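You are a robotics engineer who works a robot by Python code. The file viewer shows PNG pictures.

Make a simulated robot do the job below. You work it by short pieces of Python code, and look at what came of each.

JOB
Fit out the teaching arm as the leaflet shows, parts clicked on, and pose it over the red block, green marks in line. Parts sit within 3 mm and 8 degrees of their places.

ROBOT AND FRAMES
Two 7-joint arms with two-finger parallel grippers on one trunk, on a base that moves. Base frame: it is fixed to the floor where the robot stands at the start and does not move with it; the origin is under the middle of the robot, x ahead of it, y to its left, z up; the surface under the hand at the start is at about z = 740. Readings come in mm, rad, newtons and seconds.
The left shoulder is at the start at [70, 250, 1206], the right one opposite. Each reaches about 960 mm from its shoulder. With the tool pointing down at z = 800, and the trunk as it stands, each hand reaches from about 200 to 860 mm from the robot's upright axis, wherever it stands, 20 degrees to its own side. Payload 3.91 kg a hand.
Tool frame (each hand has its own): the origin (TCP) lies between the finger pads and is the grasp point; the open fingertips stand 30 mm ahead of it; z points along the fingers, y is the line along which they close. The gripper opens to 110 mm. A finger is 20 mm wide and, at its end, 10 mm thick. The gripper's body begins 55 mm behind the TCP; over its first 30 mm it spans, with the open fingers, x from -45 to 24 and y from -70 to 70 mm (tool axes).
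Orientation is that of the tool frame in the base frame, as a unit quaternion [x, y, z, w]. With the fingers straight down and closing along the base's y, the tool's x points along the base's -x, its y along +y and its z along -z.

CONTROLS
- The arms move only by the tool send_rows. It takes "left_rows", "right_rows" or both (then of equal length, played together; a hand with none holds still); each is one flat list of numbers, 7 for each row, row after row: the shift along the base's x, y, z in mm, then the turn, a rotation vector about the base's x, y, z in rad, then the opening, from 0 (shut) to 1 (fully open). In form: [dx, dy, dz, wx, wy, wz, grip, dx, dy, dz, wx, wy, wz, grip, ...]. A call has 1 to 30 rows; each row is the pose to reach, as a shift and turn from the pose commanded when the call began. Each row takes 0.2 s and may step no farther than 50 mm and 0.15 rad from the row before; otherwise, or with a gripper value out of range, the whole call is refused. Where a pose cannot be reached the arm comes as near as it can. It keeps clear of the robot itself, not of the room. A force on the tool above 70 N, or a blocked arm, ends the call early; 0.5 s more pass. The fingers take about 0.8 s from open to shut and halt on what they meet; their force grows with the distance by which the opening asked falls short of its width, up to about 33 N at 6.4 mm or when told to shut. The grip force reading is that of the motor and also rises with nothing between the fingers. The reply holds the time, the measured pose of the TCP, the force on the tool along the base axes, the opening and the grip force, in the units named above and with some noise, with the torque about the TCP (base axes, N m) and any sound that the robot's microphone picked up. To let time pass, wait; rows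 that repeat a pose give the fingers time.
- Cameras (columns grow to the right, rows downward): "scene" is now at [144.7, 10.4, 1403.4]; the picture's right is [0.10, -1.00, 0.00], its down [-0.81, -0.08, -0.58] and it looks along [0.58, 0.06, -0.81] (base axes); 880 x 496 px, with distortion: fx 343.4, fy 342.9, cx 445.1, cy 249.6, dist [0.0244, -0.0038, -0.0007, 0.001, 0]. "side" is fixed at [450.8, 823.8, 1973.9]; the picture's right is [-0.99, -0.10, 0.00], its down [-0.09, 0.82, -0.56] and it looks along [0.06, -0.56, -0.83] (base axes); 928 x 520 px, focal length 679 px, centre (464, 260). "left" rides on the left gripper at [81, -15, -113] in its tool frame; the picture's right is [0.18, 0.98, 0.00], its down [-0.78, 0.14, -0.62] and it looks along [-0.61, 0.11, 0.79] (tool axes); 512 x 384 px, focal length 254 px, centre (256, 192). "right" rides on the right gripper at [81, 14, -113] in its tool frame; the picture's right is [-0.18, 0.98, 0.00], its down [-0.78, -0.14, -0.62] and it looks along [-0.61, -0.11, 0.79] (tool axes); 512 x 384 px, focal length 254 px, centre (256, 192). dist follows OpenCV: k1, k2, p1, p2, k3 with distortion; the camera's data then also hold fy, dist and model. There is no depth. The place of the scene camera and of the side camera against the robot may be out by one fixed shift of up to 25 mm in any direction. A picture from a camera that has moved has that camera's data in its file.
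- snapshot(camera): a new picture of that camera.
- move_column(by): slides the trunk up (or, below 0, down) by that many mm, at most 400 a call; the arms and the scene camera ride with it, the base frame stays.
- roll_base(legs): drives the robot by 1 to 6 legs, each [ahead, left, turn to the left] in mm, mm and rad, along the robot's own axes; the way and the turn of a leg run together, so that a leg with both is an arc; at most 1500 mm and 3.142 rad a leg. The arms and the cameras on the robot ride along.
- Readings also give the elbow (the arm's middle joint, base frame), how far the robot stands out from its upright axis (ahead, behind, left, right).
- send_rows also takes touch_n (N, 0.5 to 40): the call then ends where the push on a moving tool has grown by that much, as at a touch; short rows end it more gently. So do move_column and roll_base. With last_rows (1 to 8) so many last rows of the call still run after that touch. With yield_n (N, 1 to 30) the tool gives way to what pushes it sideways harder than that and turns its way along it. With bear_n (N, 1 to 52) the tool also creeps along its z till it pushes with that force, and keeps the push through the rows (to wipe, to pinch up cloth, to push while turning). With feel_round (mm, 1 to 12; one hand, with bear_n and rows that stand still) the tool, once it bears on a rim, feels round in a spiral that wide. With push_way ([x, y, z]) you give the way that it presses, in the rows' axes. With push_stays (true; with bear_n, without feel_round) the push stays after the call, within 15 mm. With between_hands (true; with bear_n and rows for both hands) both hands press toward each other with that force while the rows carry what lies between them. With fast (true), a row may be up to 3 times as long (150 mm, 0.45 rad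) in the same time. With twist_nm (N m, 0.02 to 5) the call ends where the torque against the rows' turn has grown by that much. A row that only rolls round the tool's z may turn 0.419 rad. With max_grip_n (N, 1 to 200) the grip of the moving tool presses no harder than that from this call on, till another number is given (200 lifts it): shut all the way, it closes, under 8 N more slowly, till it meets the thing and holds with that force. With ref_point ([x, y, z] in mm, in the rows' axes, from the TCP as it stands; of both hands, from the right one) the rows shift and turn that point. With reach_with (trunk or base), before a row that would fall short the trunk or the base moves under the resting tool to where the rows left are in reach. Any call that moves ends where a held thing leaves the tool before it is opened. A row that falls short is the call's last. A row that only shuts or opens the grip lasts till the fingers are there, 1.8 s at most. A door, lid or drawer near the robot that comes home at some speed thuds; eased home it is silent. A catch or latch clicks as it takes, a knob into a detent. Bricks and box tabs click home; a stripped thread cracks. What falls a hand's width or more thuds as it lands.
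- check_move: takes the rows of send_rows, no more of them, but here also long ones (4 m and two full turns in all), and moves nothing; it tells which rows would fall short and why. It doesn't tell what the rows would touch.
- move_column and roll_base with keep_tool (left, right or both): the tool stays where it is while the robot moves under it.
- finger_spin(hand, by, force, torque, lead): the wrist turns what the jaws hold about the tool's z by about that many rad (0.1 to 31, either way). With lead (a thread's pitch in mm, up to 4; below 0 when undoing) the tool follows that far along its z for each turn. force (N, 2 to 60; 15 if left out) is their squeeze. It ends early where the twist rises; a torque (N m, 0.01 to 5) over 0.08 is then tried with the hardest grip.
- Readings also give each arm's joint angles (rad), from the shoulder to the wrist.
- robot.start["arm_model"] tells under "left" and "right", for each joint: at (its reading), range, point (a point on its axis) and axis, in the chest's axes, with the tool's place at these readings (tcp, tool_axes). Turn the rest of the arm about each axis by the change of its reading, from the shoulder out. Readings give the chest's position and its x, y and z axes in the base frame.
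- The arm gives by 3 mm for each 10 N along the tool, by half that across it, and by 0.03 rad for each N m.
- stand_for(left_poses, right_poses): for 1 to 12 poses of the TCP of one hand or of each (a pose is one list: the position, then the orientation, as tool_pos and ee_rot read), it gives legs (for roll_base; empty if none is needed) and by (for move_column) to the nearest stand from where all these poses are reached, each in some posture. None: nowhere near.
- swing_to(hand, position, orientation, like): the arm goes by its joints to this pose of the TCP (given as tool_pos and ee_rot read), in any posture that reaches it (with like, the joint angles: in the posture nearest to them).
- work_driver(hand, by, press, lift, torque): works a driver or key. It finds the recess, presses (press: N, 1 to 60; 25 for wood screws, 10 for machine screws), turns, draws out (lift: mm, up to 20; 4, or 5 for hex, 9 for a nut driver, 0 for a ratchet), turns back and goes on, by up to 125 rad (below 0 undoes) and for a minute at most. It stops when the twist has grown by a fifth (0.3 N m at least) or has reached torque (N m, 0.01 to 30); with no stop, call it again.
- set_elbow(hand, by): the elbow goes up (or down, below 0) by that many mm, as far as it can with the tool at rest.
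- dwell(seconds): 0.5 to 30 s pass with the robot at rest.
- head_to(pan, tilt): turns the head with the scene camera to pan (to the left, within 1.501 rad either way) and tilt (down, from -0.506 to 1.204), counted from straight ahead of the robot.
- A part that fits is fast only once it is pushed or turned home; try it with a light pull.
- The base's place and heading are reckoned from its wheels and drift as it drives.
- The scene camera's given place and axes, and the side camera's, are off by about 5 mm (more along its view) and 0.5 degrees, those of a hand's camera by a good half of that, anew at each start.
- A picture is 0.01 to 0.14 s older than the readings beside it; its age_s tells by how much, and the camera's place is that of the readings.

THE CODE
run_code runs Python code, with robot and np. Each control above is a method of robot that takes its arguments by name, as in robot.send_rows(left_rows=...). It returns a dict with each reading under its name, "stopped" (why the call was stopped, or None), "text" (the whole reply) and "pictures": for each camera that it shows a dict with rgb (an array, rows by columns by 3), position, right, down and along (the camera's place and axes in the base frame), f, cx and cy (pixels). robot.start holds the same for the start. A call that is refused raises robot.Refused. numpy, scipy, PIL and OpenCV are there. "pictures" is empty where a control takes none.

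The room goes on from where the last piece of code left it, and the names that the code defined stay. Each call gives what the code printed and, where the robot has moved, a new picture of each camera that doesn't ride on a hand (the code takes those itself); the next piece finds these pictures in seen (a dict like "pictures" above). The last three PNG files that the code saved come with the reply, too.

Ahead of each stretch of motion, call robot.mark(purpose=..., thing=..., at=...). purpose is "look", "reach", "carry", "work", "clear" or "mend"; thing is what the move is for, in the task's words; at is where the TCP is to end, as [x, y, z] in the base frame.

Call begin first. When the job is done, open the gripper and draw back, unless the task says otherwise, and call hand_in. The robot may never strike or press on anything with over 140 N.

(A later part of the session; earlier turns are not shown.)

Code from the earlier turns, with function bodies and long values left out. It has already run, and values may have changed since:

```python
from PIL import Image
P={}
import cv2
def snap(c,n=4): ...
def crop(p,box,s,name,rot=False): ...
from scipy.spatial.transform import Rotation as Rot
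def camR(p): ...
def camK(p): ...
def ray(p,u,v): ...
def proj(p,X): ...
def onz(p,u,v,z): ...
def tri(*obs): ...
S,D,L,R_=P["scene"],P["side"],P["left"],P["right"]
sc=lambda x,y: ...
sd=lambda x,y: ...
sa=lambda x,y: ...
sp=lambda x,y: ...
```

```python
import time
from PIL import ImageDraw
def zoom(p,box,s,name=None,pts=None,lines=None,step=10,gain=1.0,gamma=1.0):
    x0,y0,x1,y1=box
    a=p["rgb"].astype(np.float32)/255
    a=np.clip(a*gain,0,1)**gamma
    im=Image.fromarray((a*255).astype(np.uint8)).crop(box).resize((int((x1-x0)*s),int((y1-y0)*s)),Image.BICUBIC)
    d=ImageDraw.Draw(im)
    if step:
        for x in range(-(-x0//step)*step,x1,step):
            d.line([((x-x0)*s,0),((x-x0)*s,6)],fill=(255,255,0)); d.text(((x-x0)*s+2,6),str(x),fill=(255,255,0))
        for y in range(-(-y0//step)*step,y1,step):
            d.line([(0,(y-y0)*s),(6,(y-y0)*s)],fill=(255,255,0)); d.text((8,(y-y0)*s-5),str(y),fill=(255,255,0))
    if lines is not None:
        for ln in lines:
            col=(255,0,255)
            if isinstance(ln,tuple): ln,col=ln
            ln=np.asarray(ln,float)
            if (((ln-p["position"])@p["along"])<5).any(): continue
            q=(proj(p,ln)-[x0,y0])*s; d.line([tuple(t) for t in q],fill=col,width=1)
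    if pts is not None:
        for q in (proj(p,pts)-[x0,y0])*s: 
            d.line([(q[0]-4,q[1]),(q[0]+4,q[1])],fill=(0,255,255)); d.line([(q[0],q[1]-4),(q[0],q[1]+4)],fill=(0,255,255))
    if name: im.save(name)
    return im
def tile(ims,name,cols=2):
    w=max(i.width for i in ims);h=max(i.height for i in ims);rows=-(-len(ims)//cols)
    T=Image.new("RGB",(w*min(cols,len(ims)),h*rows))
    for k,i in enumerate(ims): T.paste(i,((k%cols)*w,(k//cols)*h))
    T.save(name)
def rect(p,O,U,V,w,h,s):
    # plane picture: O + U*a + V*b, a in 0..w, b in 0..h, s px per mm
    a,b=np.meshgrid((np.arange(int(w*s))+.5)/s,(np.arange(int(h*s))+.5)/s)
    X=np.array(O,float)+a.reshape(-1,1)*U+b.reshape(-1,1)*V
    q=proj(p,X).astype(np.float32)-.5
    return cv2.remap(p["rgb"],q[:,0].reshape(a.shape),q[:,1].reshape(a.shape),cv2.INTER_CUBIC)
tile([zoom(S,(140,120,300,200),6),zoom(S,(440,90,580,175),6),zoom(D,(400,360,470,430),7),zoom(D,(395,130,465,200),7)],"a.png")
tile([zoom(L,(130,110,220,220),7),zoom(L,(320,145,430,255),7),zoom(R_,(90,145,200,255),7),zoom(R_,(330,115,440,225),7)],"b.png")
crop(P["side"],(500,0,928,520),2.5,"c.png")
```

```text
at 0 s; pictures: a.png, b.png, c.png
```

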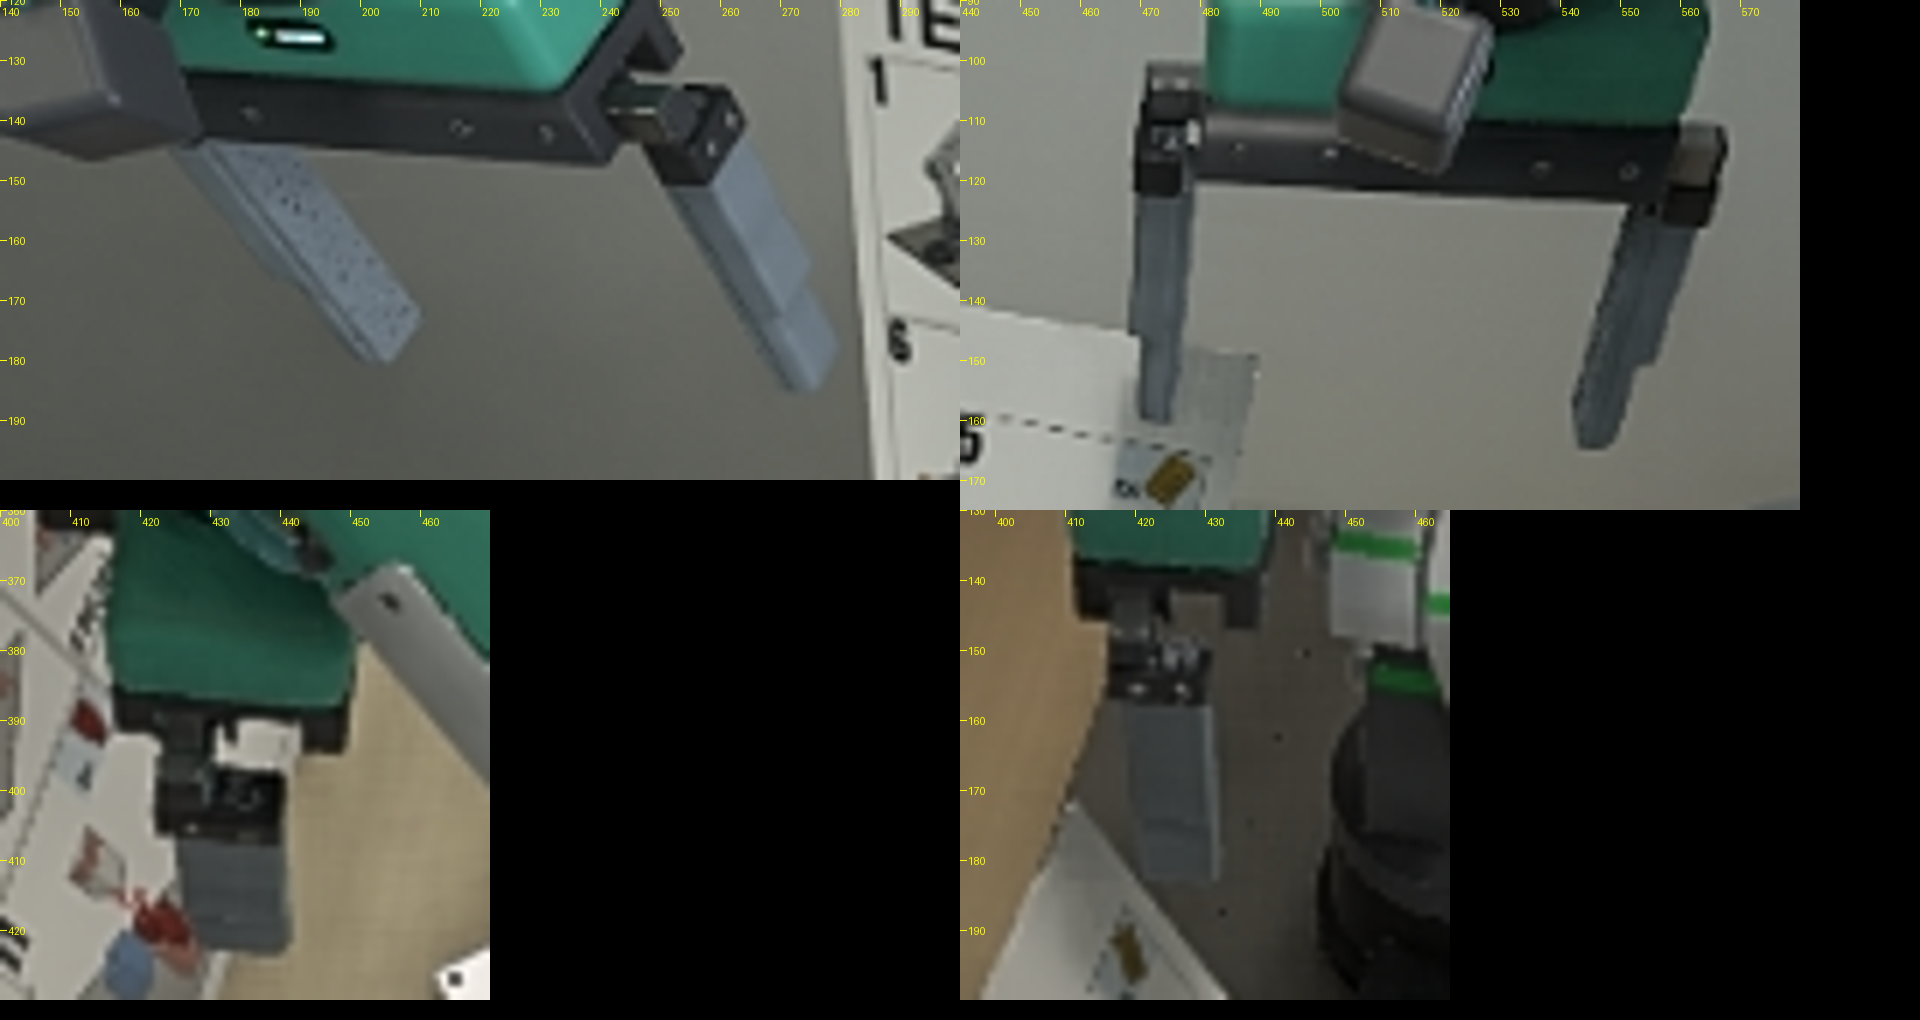

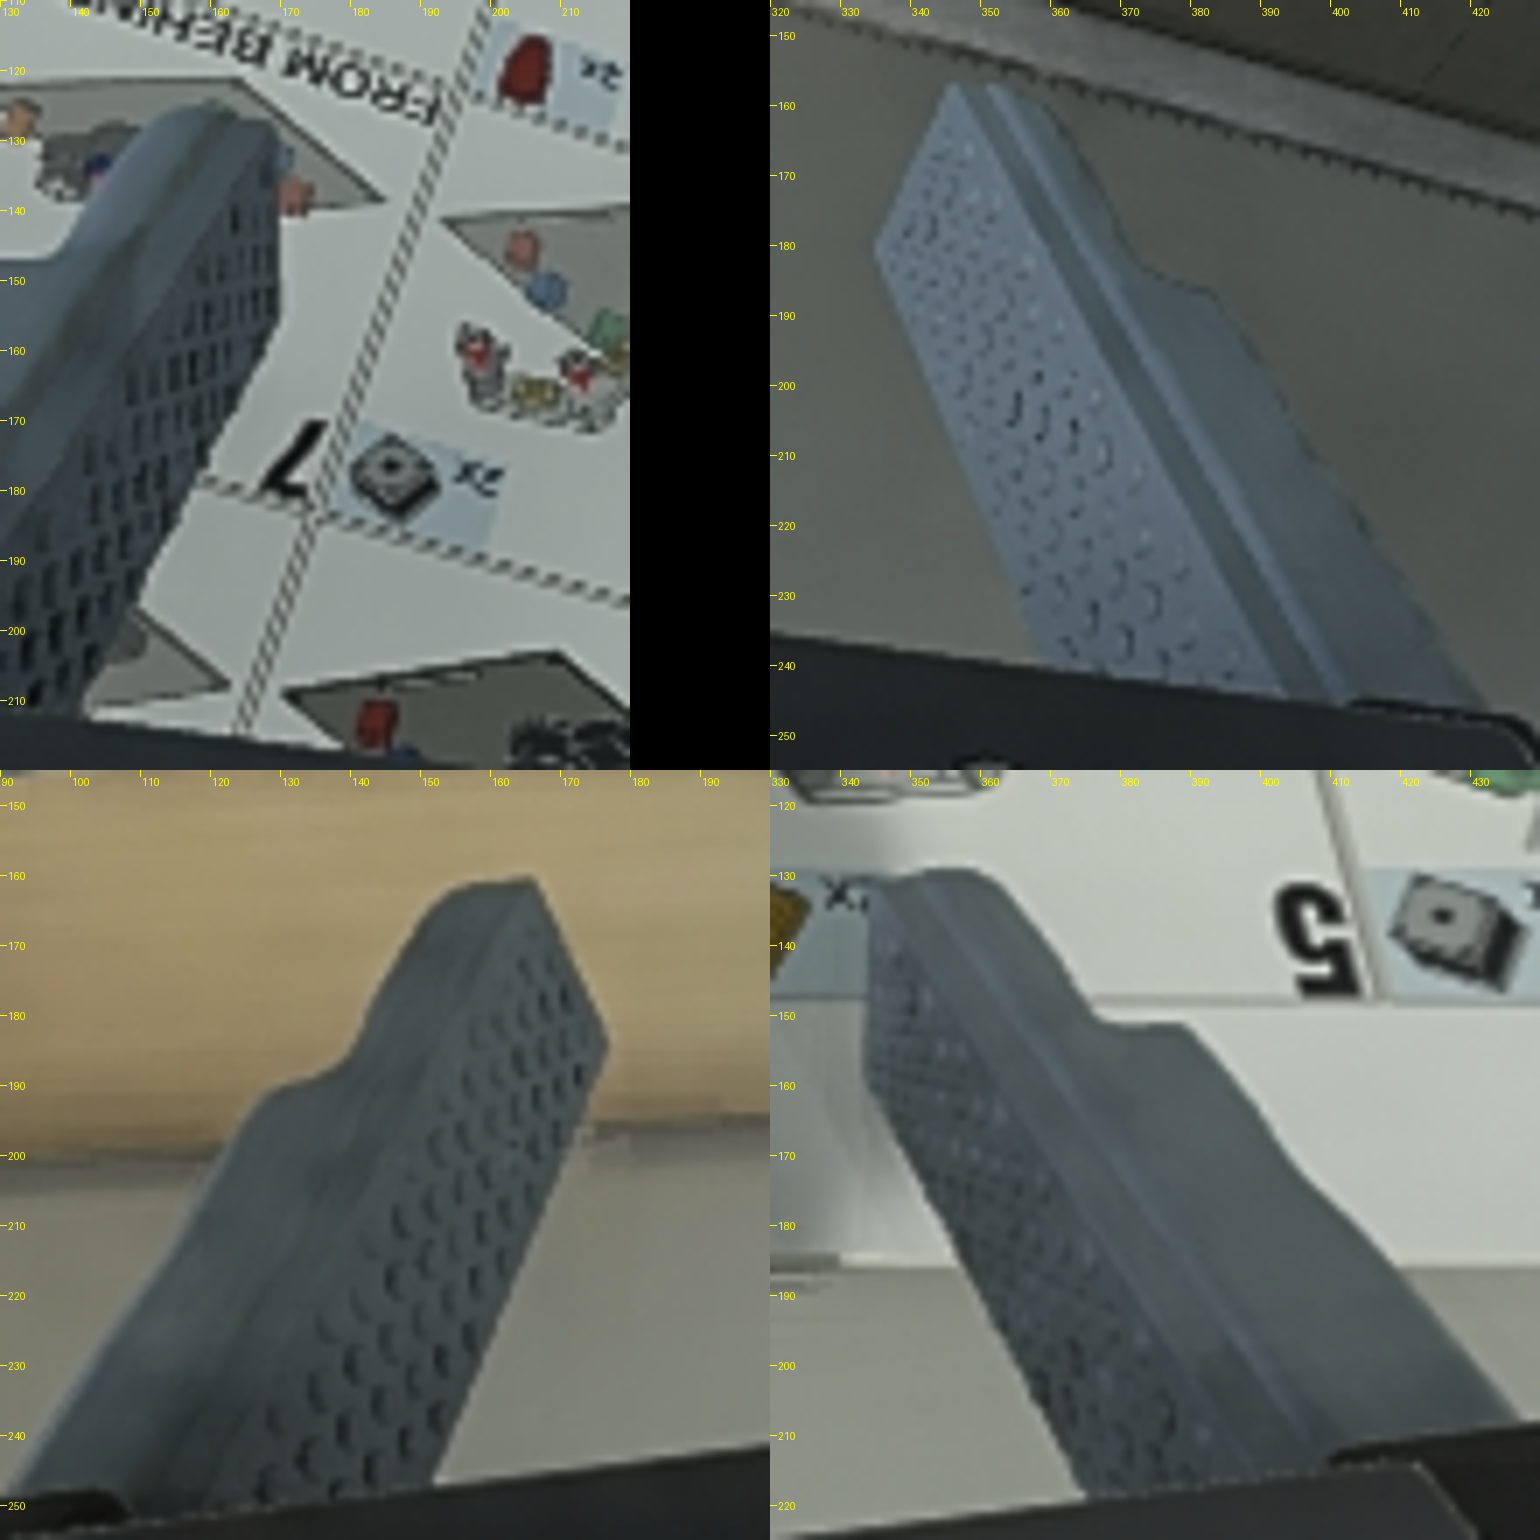

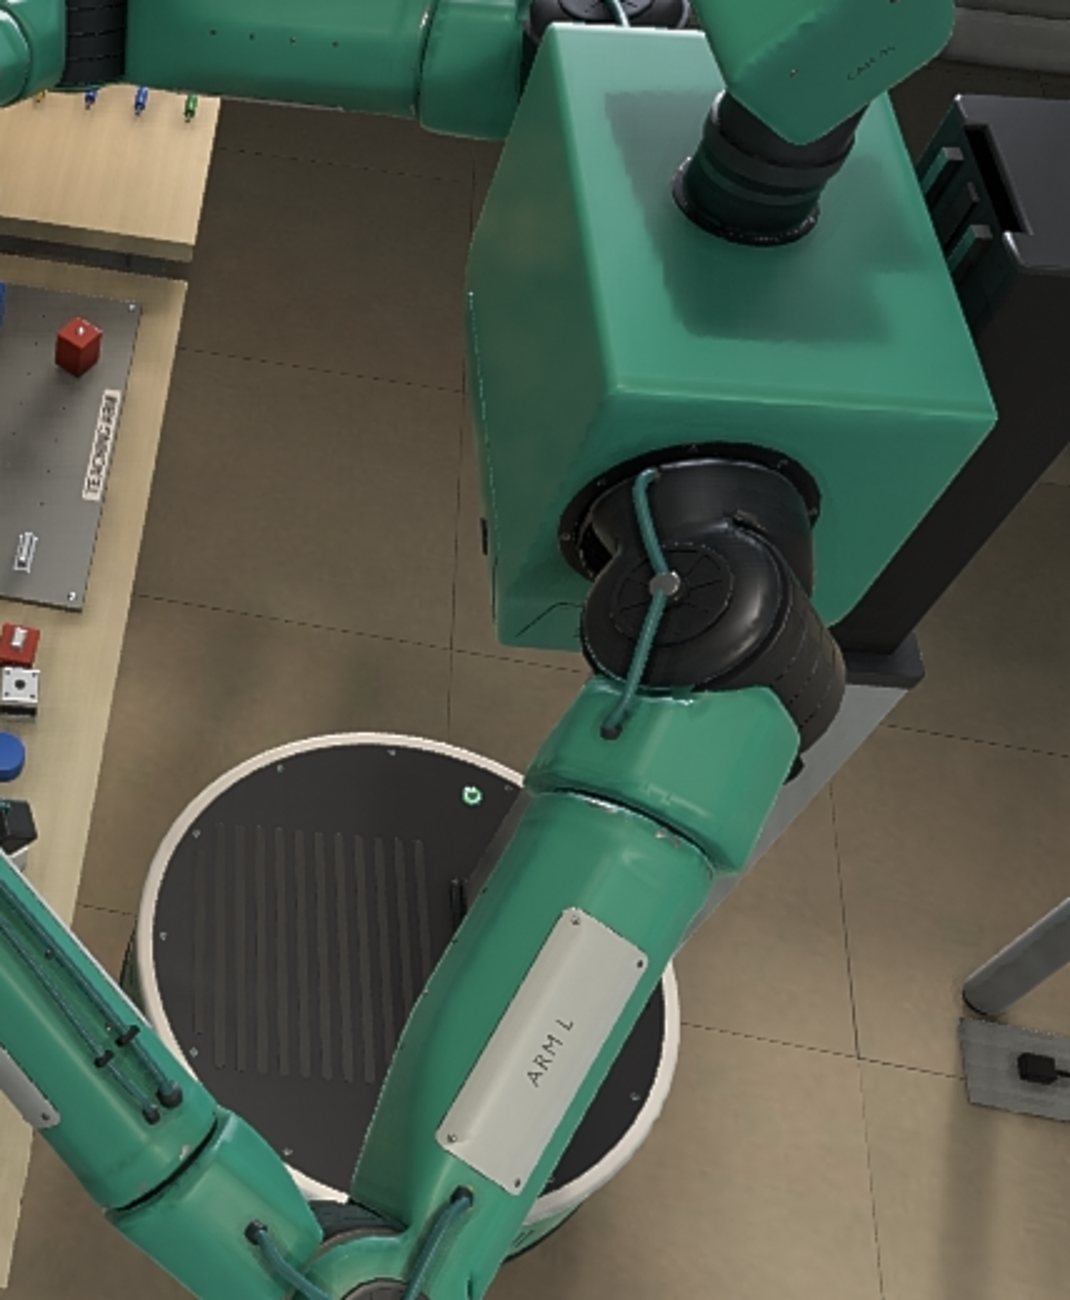

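```python
def pose(r,h): return np.array(r[h+"_tool_pos"],float),Rot.from_quat(r[h+"_ee_rot"]).as_matrix()
MOUNT={}
st=robot.start
for h,p in (("left",L),("right",R_)):
    t,Rm=pose(st,h)
    print(h,(p["position"]-t)@Rm); print(np.round(Rm.T@camR(p),4).tolist())
    pts=np.array([[x,y,30] for y in(-55,55) for x in (10,-10)],float)
    print(proj(p,t+pts@Rm.T).tolist())
    print("scene",proj(S,t+pts@Rm.T).tolist()); print("side",proj(D,t+pts@Rm.T).tolist())
TL=np.array([718.1,391,1009.6]);TR=np.array([638.7,-17.5,1017.4])
BL=tri((S,270+97/5,100+745/5),sa(697,1048),(L,541/2,186/2))[0]; BR=tri((S,270+968/5,100+957/5),sa(917,388))[0]
print(BL,BR)
U=(TR-TL+BR-BL);U/=np.linalg.norm(U);V=(BL-TL+BR-TR);V-=U*(V@U);V/=np.linalg.norm(V)
print(np.linalg.norm(TR-TL),np.linalg.norm(BL-TL),U.tolist(),V.tolist())
ims=[Image.fromarray(rect(p,TL-10*U-10*V,U,V,440,330,2)) for p in (S,D,L,R_)]
tile(ims,"a.png")
```

```text
left [  80.   -15.2 -112.9]
[[0.1775, -0.7752, -0.6063], [0.9841, 0.1401, 0.1091], [0.0004, -0.616, 0.7877]]
[[169.06209868909156, 125.64260028491267], [169.99169188598546, 154.7989520498928], [344.68302407712986, 154.61839632518624], [333.3672577271344, 179.7642197567075]]
scene [[274.20786901027054, 191.25180693531738], [278.8151726698961, 182.7777598625949], [209.18894397529257, 186.3232391662586], [215.08143793796387, 178.01149940949114]]
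side [[451.51946578242695, 346.5433668084403], [439.13244298192103, 345.3974396964868], [443.2448223025478, 411.57112347881537], [430.12534633807365, 410.28055685458713]]
right [  82.4   16.1 -112.6]
[[-0.1794, -0.7729, -0.6086], [0.9838, -0.1427, -0.1087], [-0.0028, -0.6182, 0.786]]
[[167.00052854524685, 157.70246157660165], [178.3386363761174, 182.40768666885077], [341.175108290836, 128.71793062865828], [340.417063850957, 157.3748334060086]]
scene [[548.8816553318494, 172.11975280605952], [548.0031871425842, 164.0924660568204], [482.22013075161186, 167.9619573204912], [482.6524028454969, 160.1165416954352]]
side [[440.21692991836574, 135.55096454449279], [430.0941072828715, 134.81837899378263], [432.9734360742988, 177.92571227544914], [422.3668540854407, 177.11643384116223]]
[568.3 415.7 749. ] [494.    8.3 757.3]
416.21803180544686 301.60221838695406 [-0.18501556687872714, -0.9825439869251629, 0.019404993423049743] [-0.4922314546225553, 0.07556189750343038, -0.8671785252909833]
at 0 s; pictures: a.png
```

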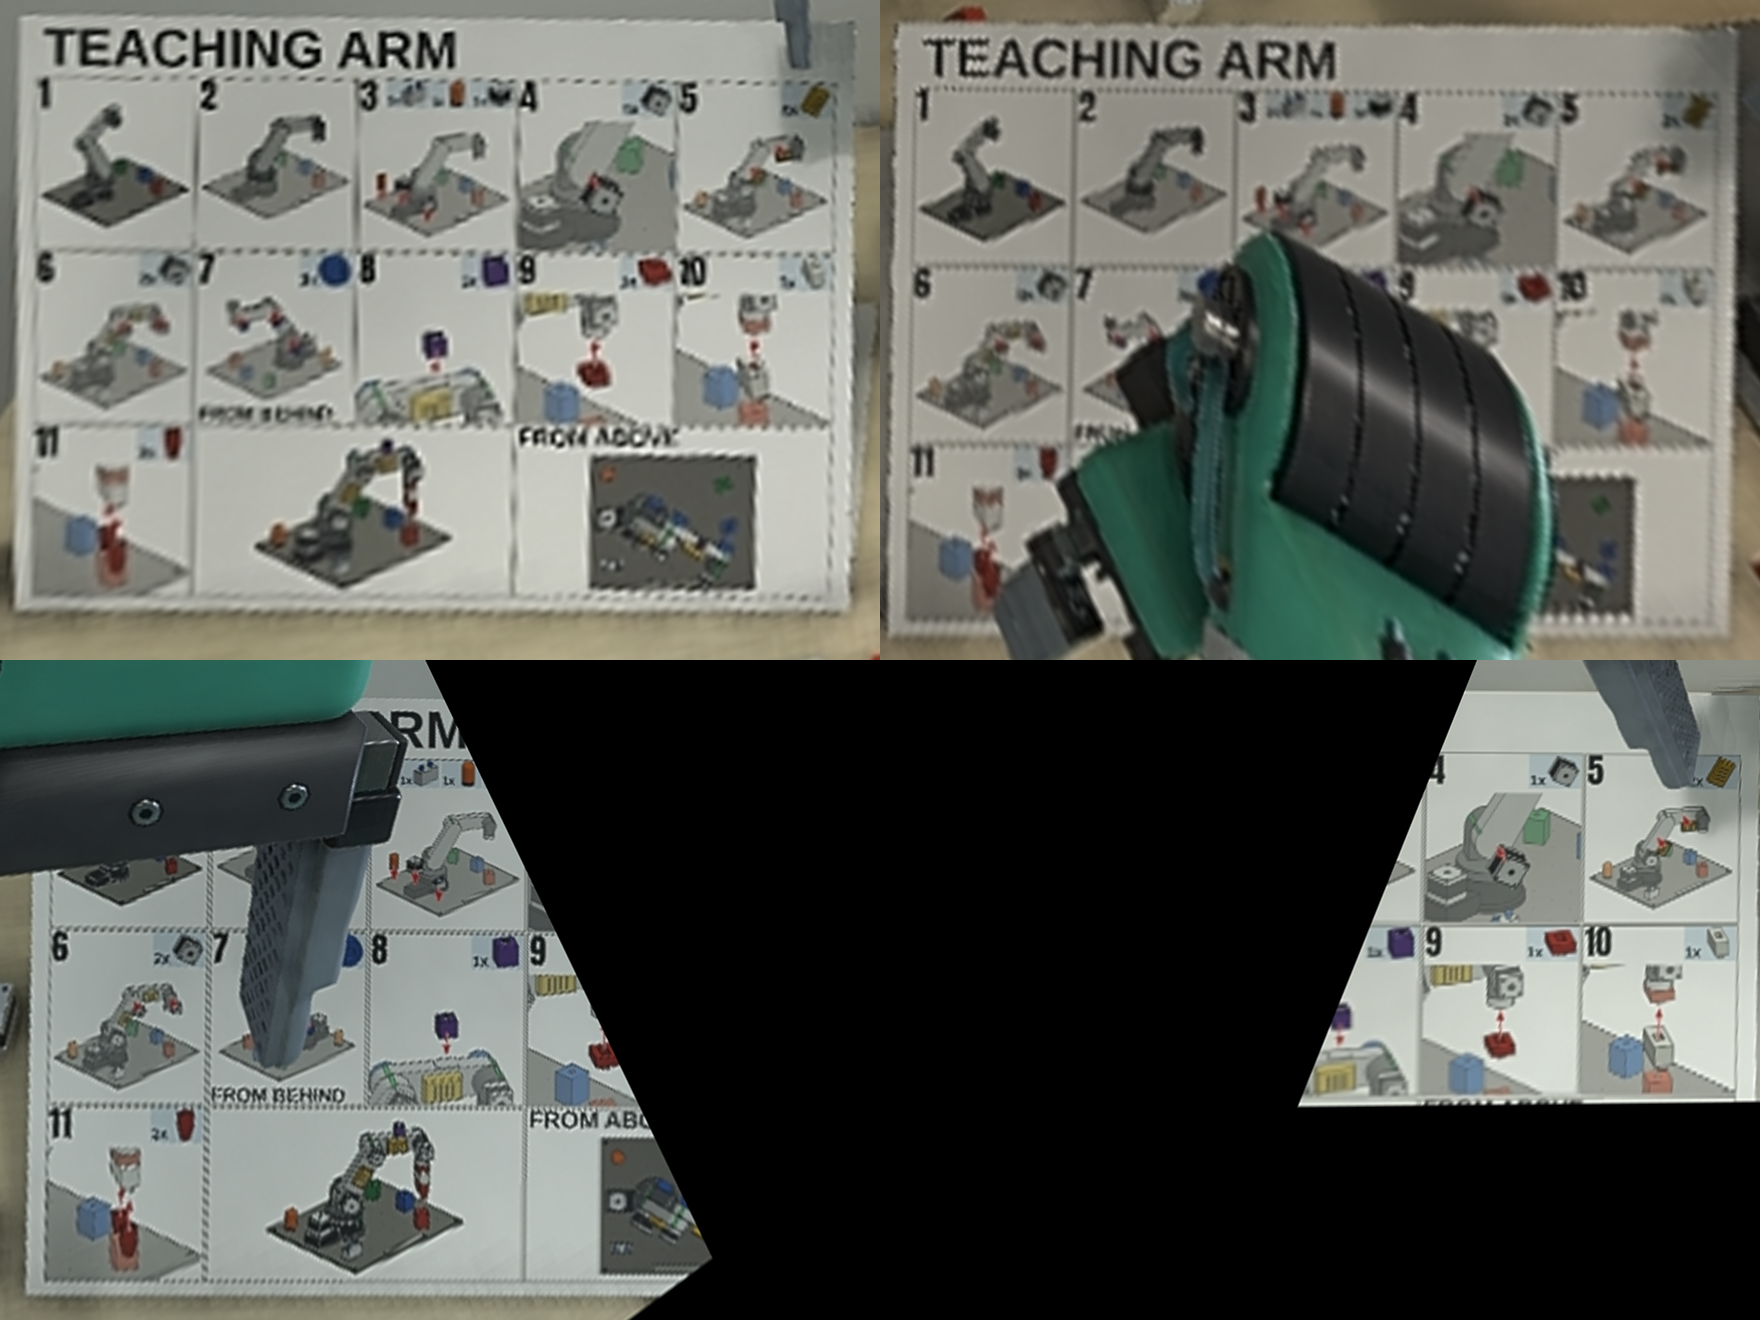

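```python
from scipy.optimize import least_squares
O_=TL-10*U-10*V
RI={k:rect(p,O_,U,V,440,330,2) for k,p in dict(S=S,D=D,L=L,R=R_).items()}
def prep(a,s):
    a=cv2.GaussianBlur(a.astype(np.float32),(0,0),s); return a-cv2.GaussianBlur(a,(0,0),12)
RP={k:prep(v,1.0 if k in "SD" else 2.0) for k,v in RI.items()}
def match(A,B,x,y,w=30,r=30):
    T=A[y-w:y+w,x-w:x+w]; x0=max(0,x-w-r);y0=max(0,y-w-r); W=B[y0:y+w+r,x0:x+w+r]
    m=cv2.matchTemplate(W,T,cv2.TM_CCOEFF_NORMED); j,i=np.unravel_index(m.argmax(),m.shape)
    if not(0<j<m.shape[0]-1 and 0<i<m.shape[1]-1): return None
    dx=(m[j,i-1]-m[j,i+1])/(2*(m[j,i-1]-2*m[j,i]+m[j,i+1])); dy=(m[j-1,i]-m[j+1,i])/(2*(m[j-1,i]-2*m[j,i]+m[j+1,i]))
    return x0+i+dx+w,y0+j+dy+w,m[j,i]
cands=[(110,190),(100,50),(250,50),(400,50),(275,190),(300,135),(435,200),(460,140),(600,195),(650,110),(640,155),(750,200),(780,150),(700,105),(110,360),(140,325),(180,280),(435,345),(430,395),(490,280),(560,310),(595,370),(655,280),(565,395),(740,380),(760,315),(690,280),(100,540),(110,490),(170,455),(320,530),(385,475),(410,530),(610,480),(620,520),(720,485),(710,560),(570,440),(370,280),(55,450),(55,280)]
OBS=[]  # (picture, point name, u, v, sigma)
PIC=dict(S0=S,D0=D,L0=L,R0=R_)
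for k,c in dict(S0="scene",D0="side",L0="left",R0="right").items(): PIC[k]["cam"]=c; PIC[k]["stand"]=0
for n,(x,y) in enumerate(cands):
    got=[]
    for k in "DLR":
        m=match(RP["S"],RP[k],x,y,w=26)
        if m and m[2]>0.8: got.append((k,m))
    if got:
        for k,m in [("S",(x,y,1))]+got:
            q=proj(PIC[k+"0"],O_+U*m[0]/2+V*m[1]/2)[0]; OBS.append((k+"0",f"leaf{n}",q[0],q[1],0.25))
        print(n,x,y,[(k,round(float(m[0]-x),1),round(float(m[1]-y),1),round(float(m[2]),2)) for k,m in got])
def blob(p,u,v,r=3,dark=True):
    g=p["rgb"].astype(float).mean(2)
    for it in range(4):
        x0=int(u-r-1);y0=int(v-r-1); n=int(2*r+4); W=g[y0:y0+n,x0:x0+n]
        xx,yy=np.meshgrid(np.arange(W.shape[1])+x0+.5,np.arange(W.shape[0])+y0+.5); rr=np.hypot(xx-u,yy-v)
        bg=np.median(W[(rr>r-.5)&(rr<r+1)]); w=(bg-W) if dark else (W-bg)
        w=np.clip(w-0.25*w[rr<r].max(),0,None)*(rr<r); u=(w*xx).sum()/w.sum(); v=(w*yy).sum()/w.sum()
    return u,v
def addb(name,*ob,sig=0.3):
    for k,u,v,r,dark in ob:
        uu,vv=blob(PIC[k],u,v,r,dark) if r else (u,v); OBS.append((k,name,uu,vv,sig))
        if np.hypot(uu-u,vv-v)>1: print("moved",name,k,round(uu-u,1),round(vv-v,1))
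addb("bm1",("S0",*sp(315,304)[1:],4,1),("D0",*sa(888,975)[1:],4.5,1),("L0",258.5,16,8,1))
addb("bm2",("S0",*sp(508,357)[1:],4,1))
addb("sm1",("S0",*sp(1137,453)[1:],3.7,1),("D0",*sa(1001,409)[1:],3.7,1))
addb("sm2",("D0",*sa(396,1056)[1:],4,1),("L0",269,179.5,4.5,1))
addb("pur",("S0",*sp(263,108)[1:],3.5,1),("D0",*sa(652,1105)[1:],4.3,1),("L0",292.5,113,6,1),sig=.5)
addb("scFL",("S0",*sc(105,921)[1:],0,0),("D0",*sd(763,1145)[1:],0,0),sig=.5)
addb("scFR",("S0",*sc(1016,1101)[1:],0,0),("D0",*sd(895,511)[1:],0,0),sig=.5)
addb("scBL",("S0",*sc(163,410)[1:],0,0),("R0",231,130.5,0,0),sig=.5)
addb("redtop",("S0",*sc(826,923)[1:],0,0),("D0",*sd(783,562)[1:],0,0),sig=.5)
addb("bluetop",("S0",*sc(881,732)[1:],0,0),("D0",*sd(578,472)[1:],0,0),sig=.5)
tile([zoom(R_,(0,0,260,170),5),zoom(L,(150,0,360,200),4.2)],"a.png",1)
```

```text
0 110 190 [('D', -2.0, 14.0, 0.97)]
1 100 50 [('D', -1.1, 10.9, 0.95)]
2 250 50 [('D', -0.6, 10.5, 0.96)]
3 400 50 [('D', -0.4, 10.2, 0.97)]
4 275 190 [('D', -2.0, 13.9, 0.96)]
5 300 135 [('D', -1.4, 12.5, 0.96)]
6 435 200 [('D', -0.9, 13.9, 0.87), ('L', 11.4, 20.1, 0.94)]
7 460 140 [('D', -1.0, 12.5, 0.95), ('R', -22.0, -27.8, 1.0)]
8 600 195 [('D', -0.2, 13.9, 0.95), ('R', 26.7, 11.5, 0.96)]
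9 650 110 [('D', 1.0, 11.2, 0.95), ('R', 27.4, 11.7, 0.97)]
10 640 155 [('D', 0.7, 13.0, 0.95), ('R', 27.0, 11.8, 0.96)]
11 750 200 [('D', 1.2, 13.7, 0.91), ('R', 26.0, 10.8, 0.96)]
12 780 150 [('D', 0.9, 12.2, 0.94), ('R', 25.7, 10.7, 0.95)]
13 700 105 [('D', 1.0, 10.9, 0.89), ('R', 27.0, 11.6, 0.94)]
14 110 360 [('D', -3.8, 18.0, 0.94), ('L', 13.5, 20.1, 0.95)]
15 140 325 [('D', -3.4, 17.5, 0.97), ('L', 13.6, 20.2, 0.97)]
16 180 280 [('D', -2.3, 15.6, 0.95), ('L', 14.1, 19.3, 0.97)]
17 435 345 [('L', 11.4, 21.0, 0.97)]
18 430 395 [('L', 11.8, 20.9, 0.81)]
19 490 280 [('L', 10.5, 20.5, 0.96), ('R', 25.9, 11.6, 0.88)]
20 560 310 [('R', 26.0, 11.0, 0.96)]
21 595 370 [('R', 25.7, 10.9, 0.96)]
22 655 280 [('D', -0.6, 16.1, 0.94), ('R', 26.0, 11.2, 0.94)]
23 565 395 [('L', 10.5, 22.2, 0.96), ('R', 25.6, 11.3, 0.96)]
24 740 380 [('D', -0.5, 18.0, 0.85), ('R', 25.1, 9.7, 0.86)]
25 760 315 [('D', 0.3, 16.5, 0.93), ('R', 25.3, 9.6, 0.96)]
26 690 280 [('D', -0.3, 15.7, 0.89), ('R', 25.7, 10.3, 0.92)]
27 100 540 [('D', -5.1, 23.3, 0.94), ('L', 12.6, 23.5, 0.94)]
28 110 490 [('D', -4.6, 21.5, 0.94), ('L', 12.9, 22.2, 0.95)]
29 170 455 [('D', -5.0, 19.9, 0.8), ('L', 12.8, 21.8, 0.97)]
30 320 530 [('L', 11.9, 23.6, 0.94)]
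31 385 475 [('L', 11.3, 22.1, 0.94)]
32 410 530 [('L', 11.5, 23.0, 0.96)]
33 610 480 [('L', 10.5, 22.9, 0.94)]
34 620 520 [('L', 10.0, 23.2, 0.95)]
35 720 485 [('D', -1.5, 22.4, 0.98), ('R', -18.1, -2.3, 0.87)]
36 710 560 [('D', -1.2, 24.1, 0.91)]
37 570 440 [('L', 10.8, 22.1, 0.87)]
38 370 280 [('L', 11.8, 20.3, 0.96), ('R', 10.0, -26.0, 1.0)]
39 55 450 [('D', -4.6, 19.6, 0.92), ('L', 13.2, 21.0, 0.94)]
40 55 280 [('D', -3.3, 15.5, 0.95), ('L', 14.4, 18.6, 0.97)]
moved sm2 L0 0.4 3.0
at 0 s; pictures: a.png
```

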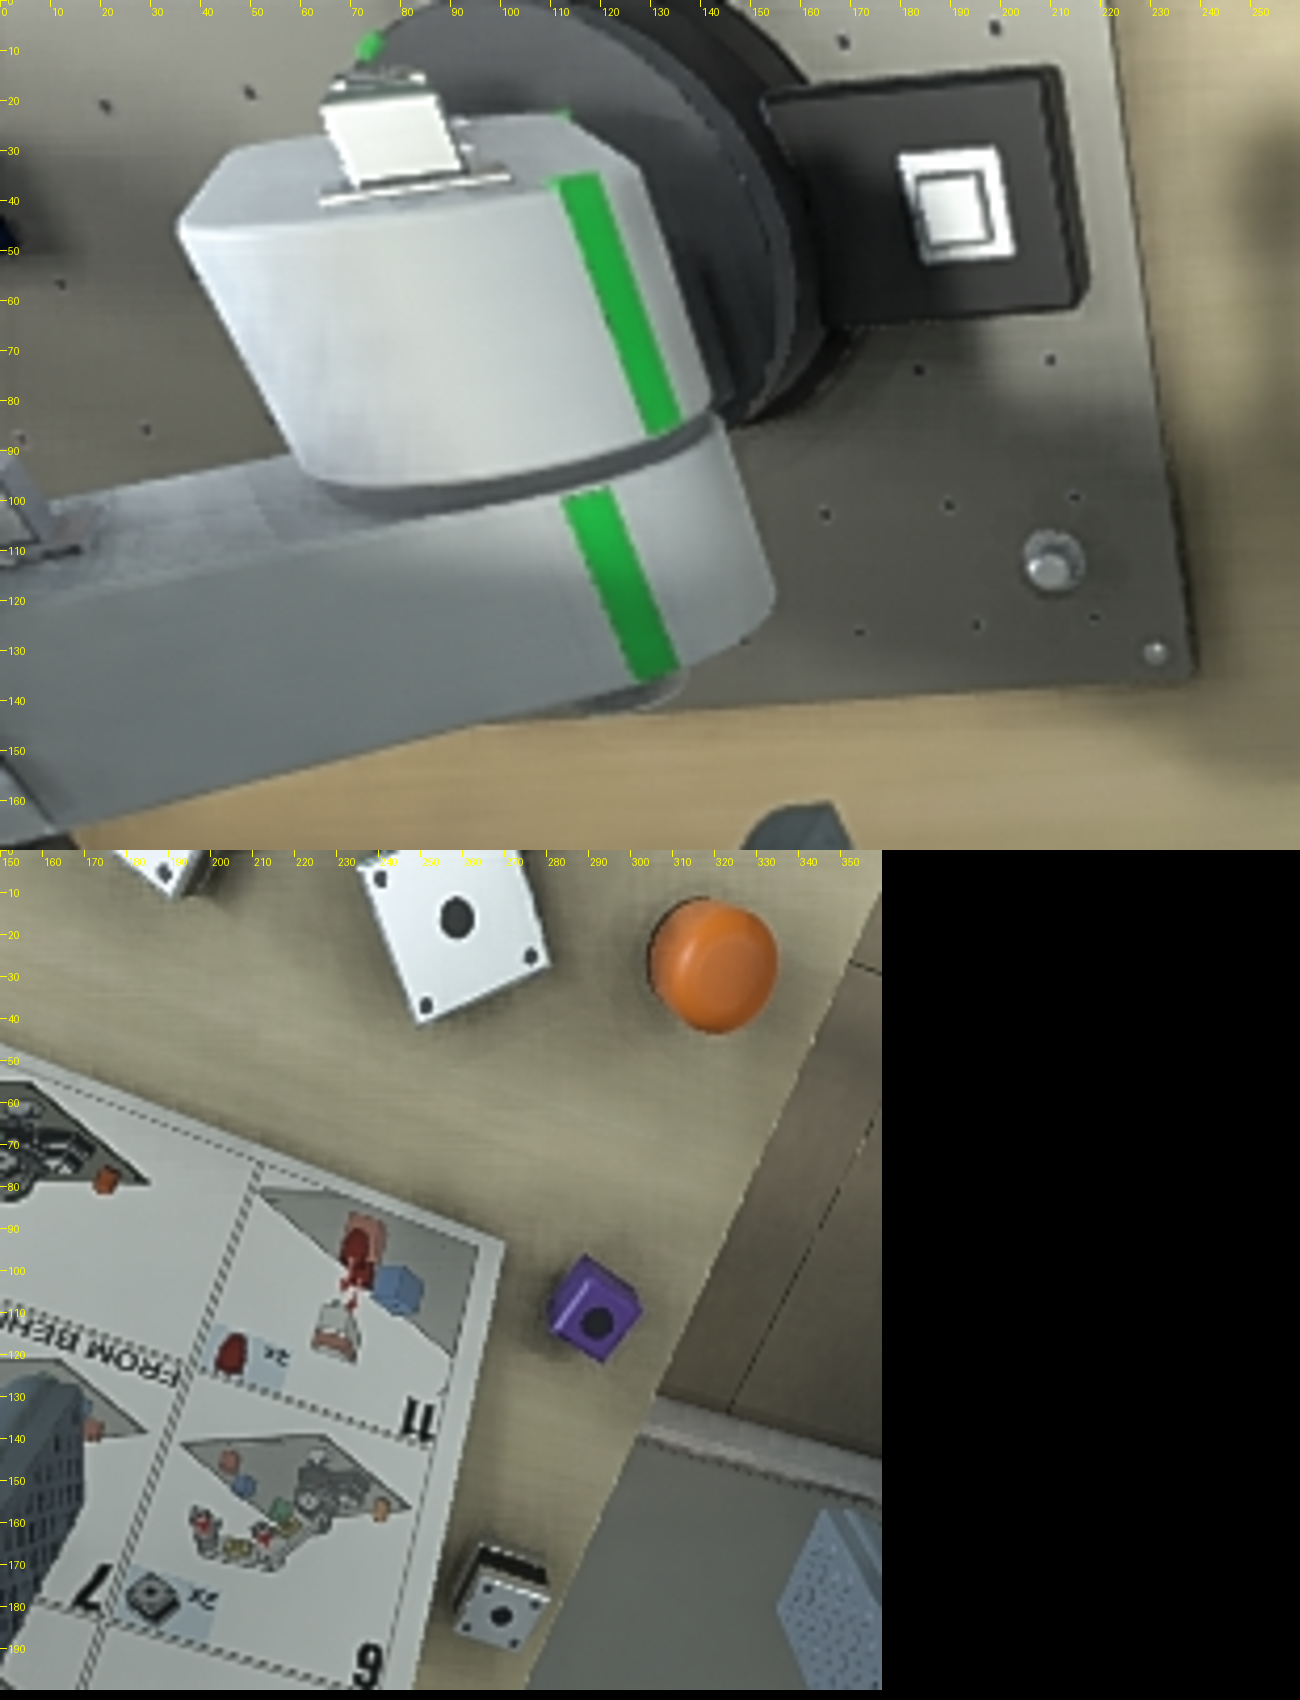

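```python
OBS=[o for o in OBS if not(o[0]=="R0" and o[1] in("leaf7","leaf35","leaf38"))]
CAL={c:np.zeros(6) for c in("scene","side","left","right")}
STAND={0:np.zeros(4)}   # true = Rz(h)*(reading - pivot)+pivot + (dx,dy,dz)
PIV=np.array([550.,-200,0])
def s2w(stand,S_=None):
    s=(STAND if S_ is None else S_)[stand]; Rz=Rot.from_rotvec([0,0,s[3]]).as_matrix()
    return Rz,PIV-Rz@PIV+s[:3]
def cc(p,cal=None,S_=None):
    c=(CAL if cal is None else cal)[p["cam"]]; R0=camR(p); q=dict(p)
    pos=np.array(p["position"],float)+R0@c[:3]; R1=R0@Rot.from_rotvec(c[3:]).as_matrix()
    if p["cam"]!="side":
        Rz,t=s2w(p["stand"],S_); pos=Rz@pos+t; R1=Rz@R1
    q["position"]=pos;q["right"],q["down"],q["along"]=R1.T; return q
# tool-frame observations: (picture, hand pose (t,R), local point function of shared params, u, v, sigma)
pl,pr=pose(st,"left"),pose(st,"right")
TOBS=[("L0",pl,(1,-55),169.8,128.5,.6),("L0",pl,(-1,-55),170.2,155.7,.6),("L0",pl,(1,55),345.3,157,.6),("L0",pl,(-1,55),334.8,180.3,.6),
("R0",pr,(1,-55.1),166,160.3,.6),("R0",pr,(-1,-55.1),177,184,.6),("R0",pr,(1,55.1),344,130.3,.6),("R0",pr,(-1,55.1),343.2,159.5,.6),
("S0",pl,(1,55),205,180.2,.7),("S0",pl,(-1,55),210.3,173,.7),("S0",pr,(-1,-55),541.8,157.5,.7),("S0",pr,(1,-55),543,164.5,.7),("S0",pr,(1,55),475.3,160.5,.7),
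("D0",pl,(1,62),441,423.2,1.2),("D0",pl,(-1,62),426.3,422,1.2),("D0",pr,(1,62),431.5,183,1.2),("D0",pr,(-1,62),421,182.3,1.2)]
PTS={}; SAMEZ=[["scFL","scFR","scBL"],["redtop","bluetop"],["sm1","sm2"],["bm1","bm2"]]; PAD=np.array([9.5,29.5])
def BA(verbose=True):
    global PAD
    names=sorted({o[1] for o in OBS})
    for n in names:
        if n not in PTS:
            ob=[(cc(PIC[o[0]]),o[2],o[3]) for o in OBS if o[1]==n]
            PTS[n]=tri(*ob)[0] if len(ob)>1 else onz(*ob[0],780)
    cams=list(CAL); sts=[s for s in STAND if s!=0]; ix={n:i for i,n in enumerate(names)}
    byp={}
    for o in OBS: byp.setdefault(o[0],[]).append(o)
    byp={k:(np.array([ix[o[1]] for o in v]),np.array([o[2:5] for o in v])) for k,v in byp.items()}
    leaf=[ix[n] for n in names if n.startswith("leaf")]
    n0=24+4*len(sts)
    def un(x):
        cal={c:x[6*i:6*i+6]*[1,1,1,1e-3,1e-3,1e-3] for i,c in enumerate(cams)}
        S_={0:np.zeros(4)}; S_.update({s:x[24+4*i:28+4*i]*[1,1,1,1e-3] for i,s in enumerate(sts)})
        return cal,S_,x[n0:n0+2],x[n0+2:n0+5],x[n0+5:].reshape(-1,3)
    def f(x,det=False):
        cal,S_,pad,pl_,X=un(x); r=[];dd={}
        for k,(ii,ob) in byp.items():
            e=proj(cc(PIC[k],cal,S_),X[ii])-ob[:,:2]; dd[k]=(e,[names[i] for i in ii]); r.append((e/ob[:,2:]).ravel())
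        te=[]
        for k,(t,Rm),(sx,y),u,v,s in TOBS:
            Rz,tt=s2w(PIC[k]["stand"],S_)
            e=proj(cc(PIC[k],cal,S_),Rz@(t+Rm@[sx*pad[0],y,pad[1]])+tt)[0]-[u,v]; r.append(e/s); te.append(e)
        for c in cams:
            r.append(cal[c]/(([2.5]*3+[.005]*3) if c in("left","right") else ([14]*3+[.008]*3)))
        for s in sts: r.append(S_[s]/[10,10,.5,.02])
        r.append((pad-[9.5,29.5])/1.0)
        nrm=np.array([np.cos(pl_[0]*1e-3)*np.cos(pl_[1]*1e-3),np.sin(pl_[0]*1e-3)*np.cos(pl_[1]*1e-3),np.sin(pl_[1]*1e-3)])
        r.append((X[leaf]@nrm-pl_[2])/.1)
        for g in SAMEZ:
            z=np.array([X[ix[n],2] for n in g if n in ix]); r.append((z-z.mean())/.2)
        return (dd,te) if det else np.concatenate(r)
    Xl=np.array([PTS[names[i]] for i in leaf]); nr=np.linalg.svd(Xl-Xl.mean(0))[2][2]; nr*=np.sign(nr[0])
    x0=np.r_[np.concatenate([CAL[c]*[1,1,1,1e3,1e3,1e3] for c in cams]),np.concatenate([STAND[s]*[1,1,1,1e3] for s in sts]+[[]]),PAD,np.arctan2(nr[1],nr[0])*1e3,np.arcsin(nr[2])*1e3,Xl.mean(0)@nr,np.concatenate([PTS[n] for n in names])]
    s=least_squares(f,x0,loss="soft_l1",f_scale=2,max_nfev=40)
    cal,S_,PAD,pl_,X=un(s.x); CAL.update(cal); STAND.update(S_); PTS.update({n:X[i] for n,i in ix.items()})
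    sd_=np.sqrt(np.diag(np.linalg.pinv(s.jac.T@s.jac)))
    if verbose:
        for i,c in enumerate(cams): print(c,s.x[6*i:6*i+6],"+-",sd_[6*i:6*i+6])
        for i,k in enumerate(sts): print("stand",k,s.x[24+4*i:28+4*i],"+-",sd_[24+4*i:28+4*i])
        dd,te=f(s.x,True); print("pad",PAD,"plane",pl_,"tool res",np.round(np.linalg.norm(te,axis=1),1))
        print({k:round(float(np.sqrt((e**2).mean())),2) for k,(e,_) in dd.items()},[(k,n,np.round(q,1).tolist()) for k,(e,nn) in dd.items() for q,n in zip(e,nn) if np.abs(q).max()>1.0])
BA()
for n in PTS:
    if not n.startswith("leaf"): print(n,PTS[n])
```

```text
scene [10.6  7.1 -4.7 -8.2 -2.   5.4] +- [1.7 2.3 1.3 3.6 2.5 1.2]
side [ 1.3 -5.  16.   0.  -0.8 -3.4] +- [3.7 2.6 2.1 2.1 3.  2.3]
left [-0.5 -1.3 -0.6 -4.8 -0.5 -1. ] +- [0.5 0.8 0.8 3.  2.4 1.3]
right [-1.  -0.6  2.3  2.4  3.3  0. ] +- [0.5 0.7 0.9 3.1 2.5 1.4]
pad [ 9.5 29.1] plane [-181.3 -524.9   45.6] tool res [0.4 0.6 0.1 0.5 0.2 0.2 0.6 0.9 0.3 0.5 0.8 0.7 0.7 1.7 2.7 1.  1.2]
{'S0': 0.06, 'D0': 0.07, 'L0': 0.04, 'R0': 0.03} []
bluetop [ 504.5 -422.4  788.6]
bm1 [472.7 374.9 780.5]
bm2 [455.7 287.3 780.5]
pur [582.7 447.1 764.2]
redtop [ 411.5 -375.4  788.6]
scBL [ 697.5 -121.2  746.9]
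scFL [400.9 -89.5 746.9]
scFR [ 360.3 -455.9  746.9]
sm1 [440.8  25.6 772. ]
sm2 [710.8 439.  772. ]
at 0 s; pictures: none, as the robot has not moved
```

```python
S,D,L,R_=[cc(PIC[k]) for k in("S0","D0","L0","R0")]
zoom(S,(535,145,695,305),8,"a.png",gamma=.8)
zoom(D,(435,45,515,230),8,"b.png",gamma=.7)
```

```text
at 0 s; pictures: a.png, b.png
```

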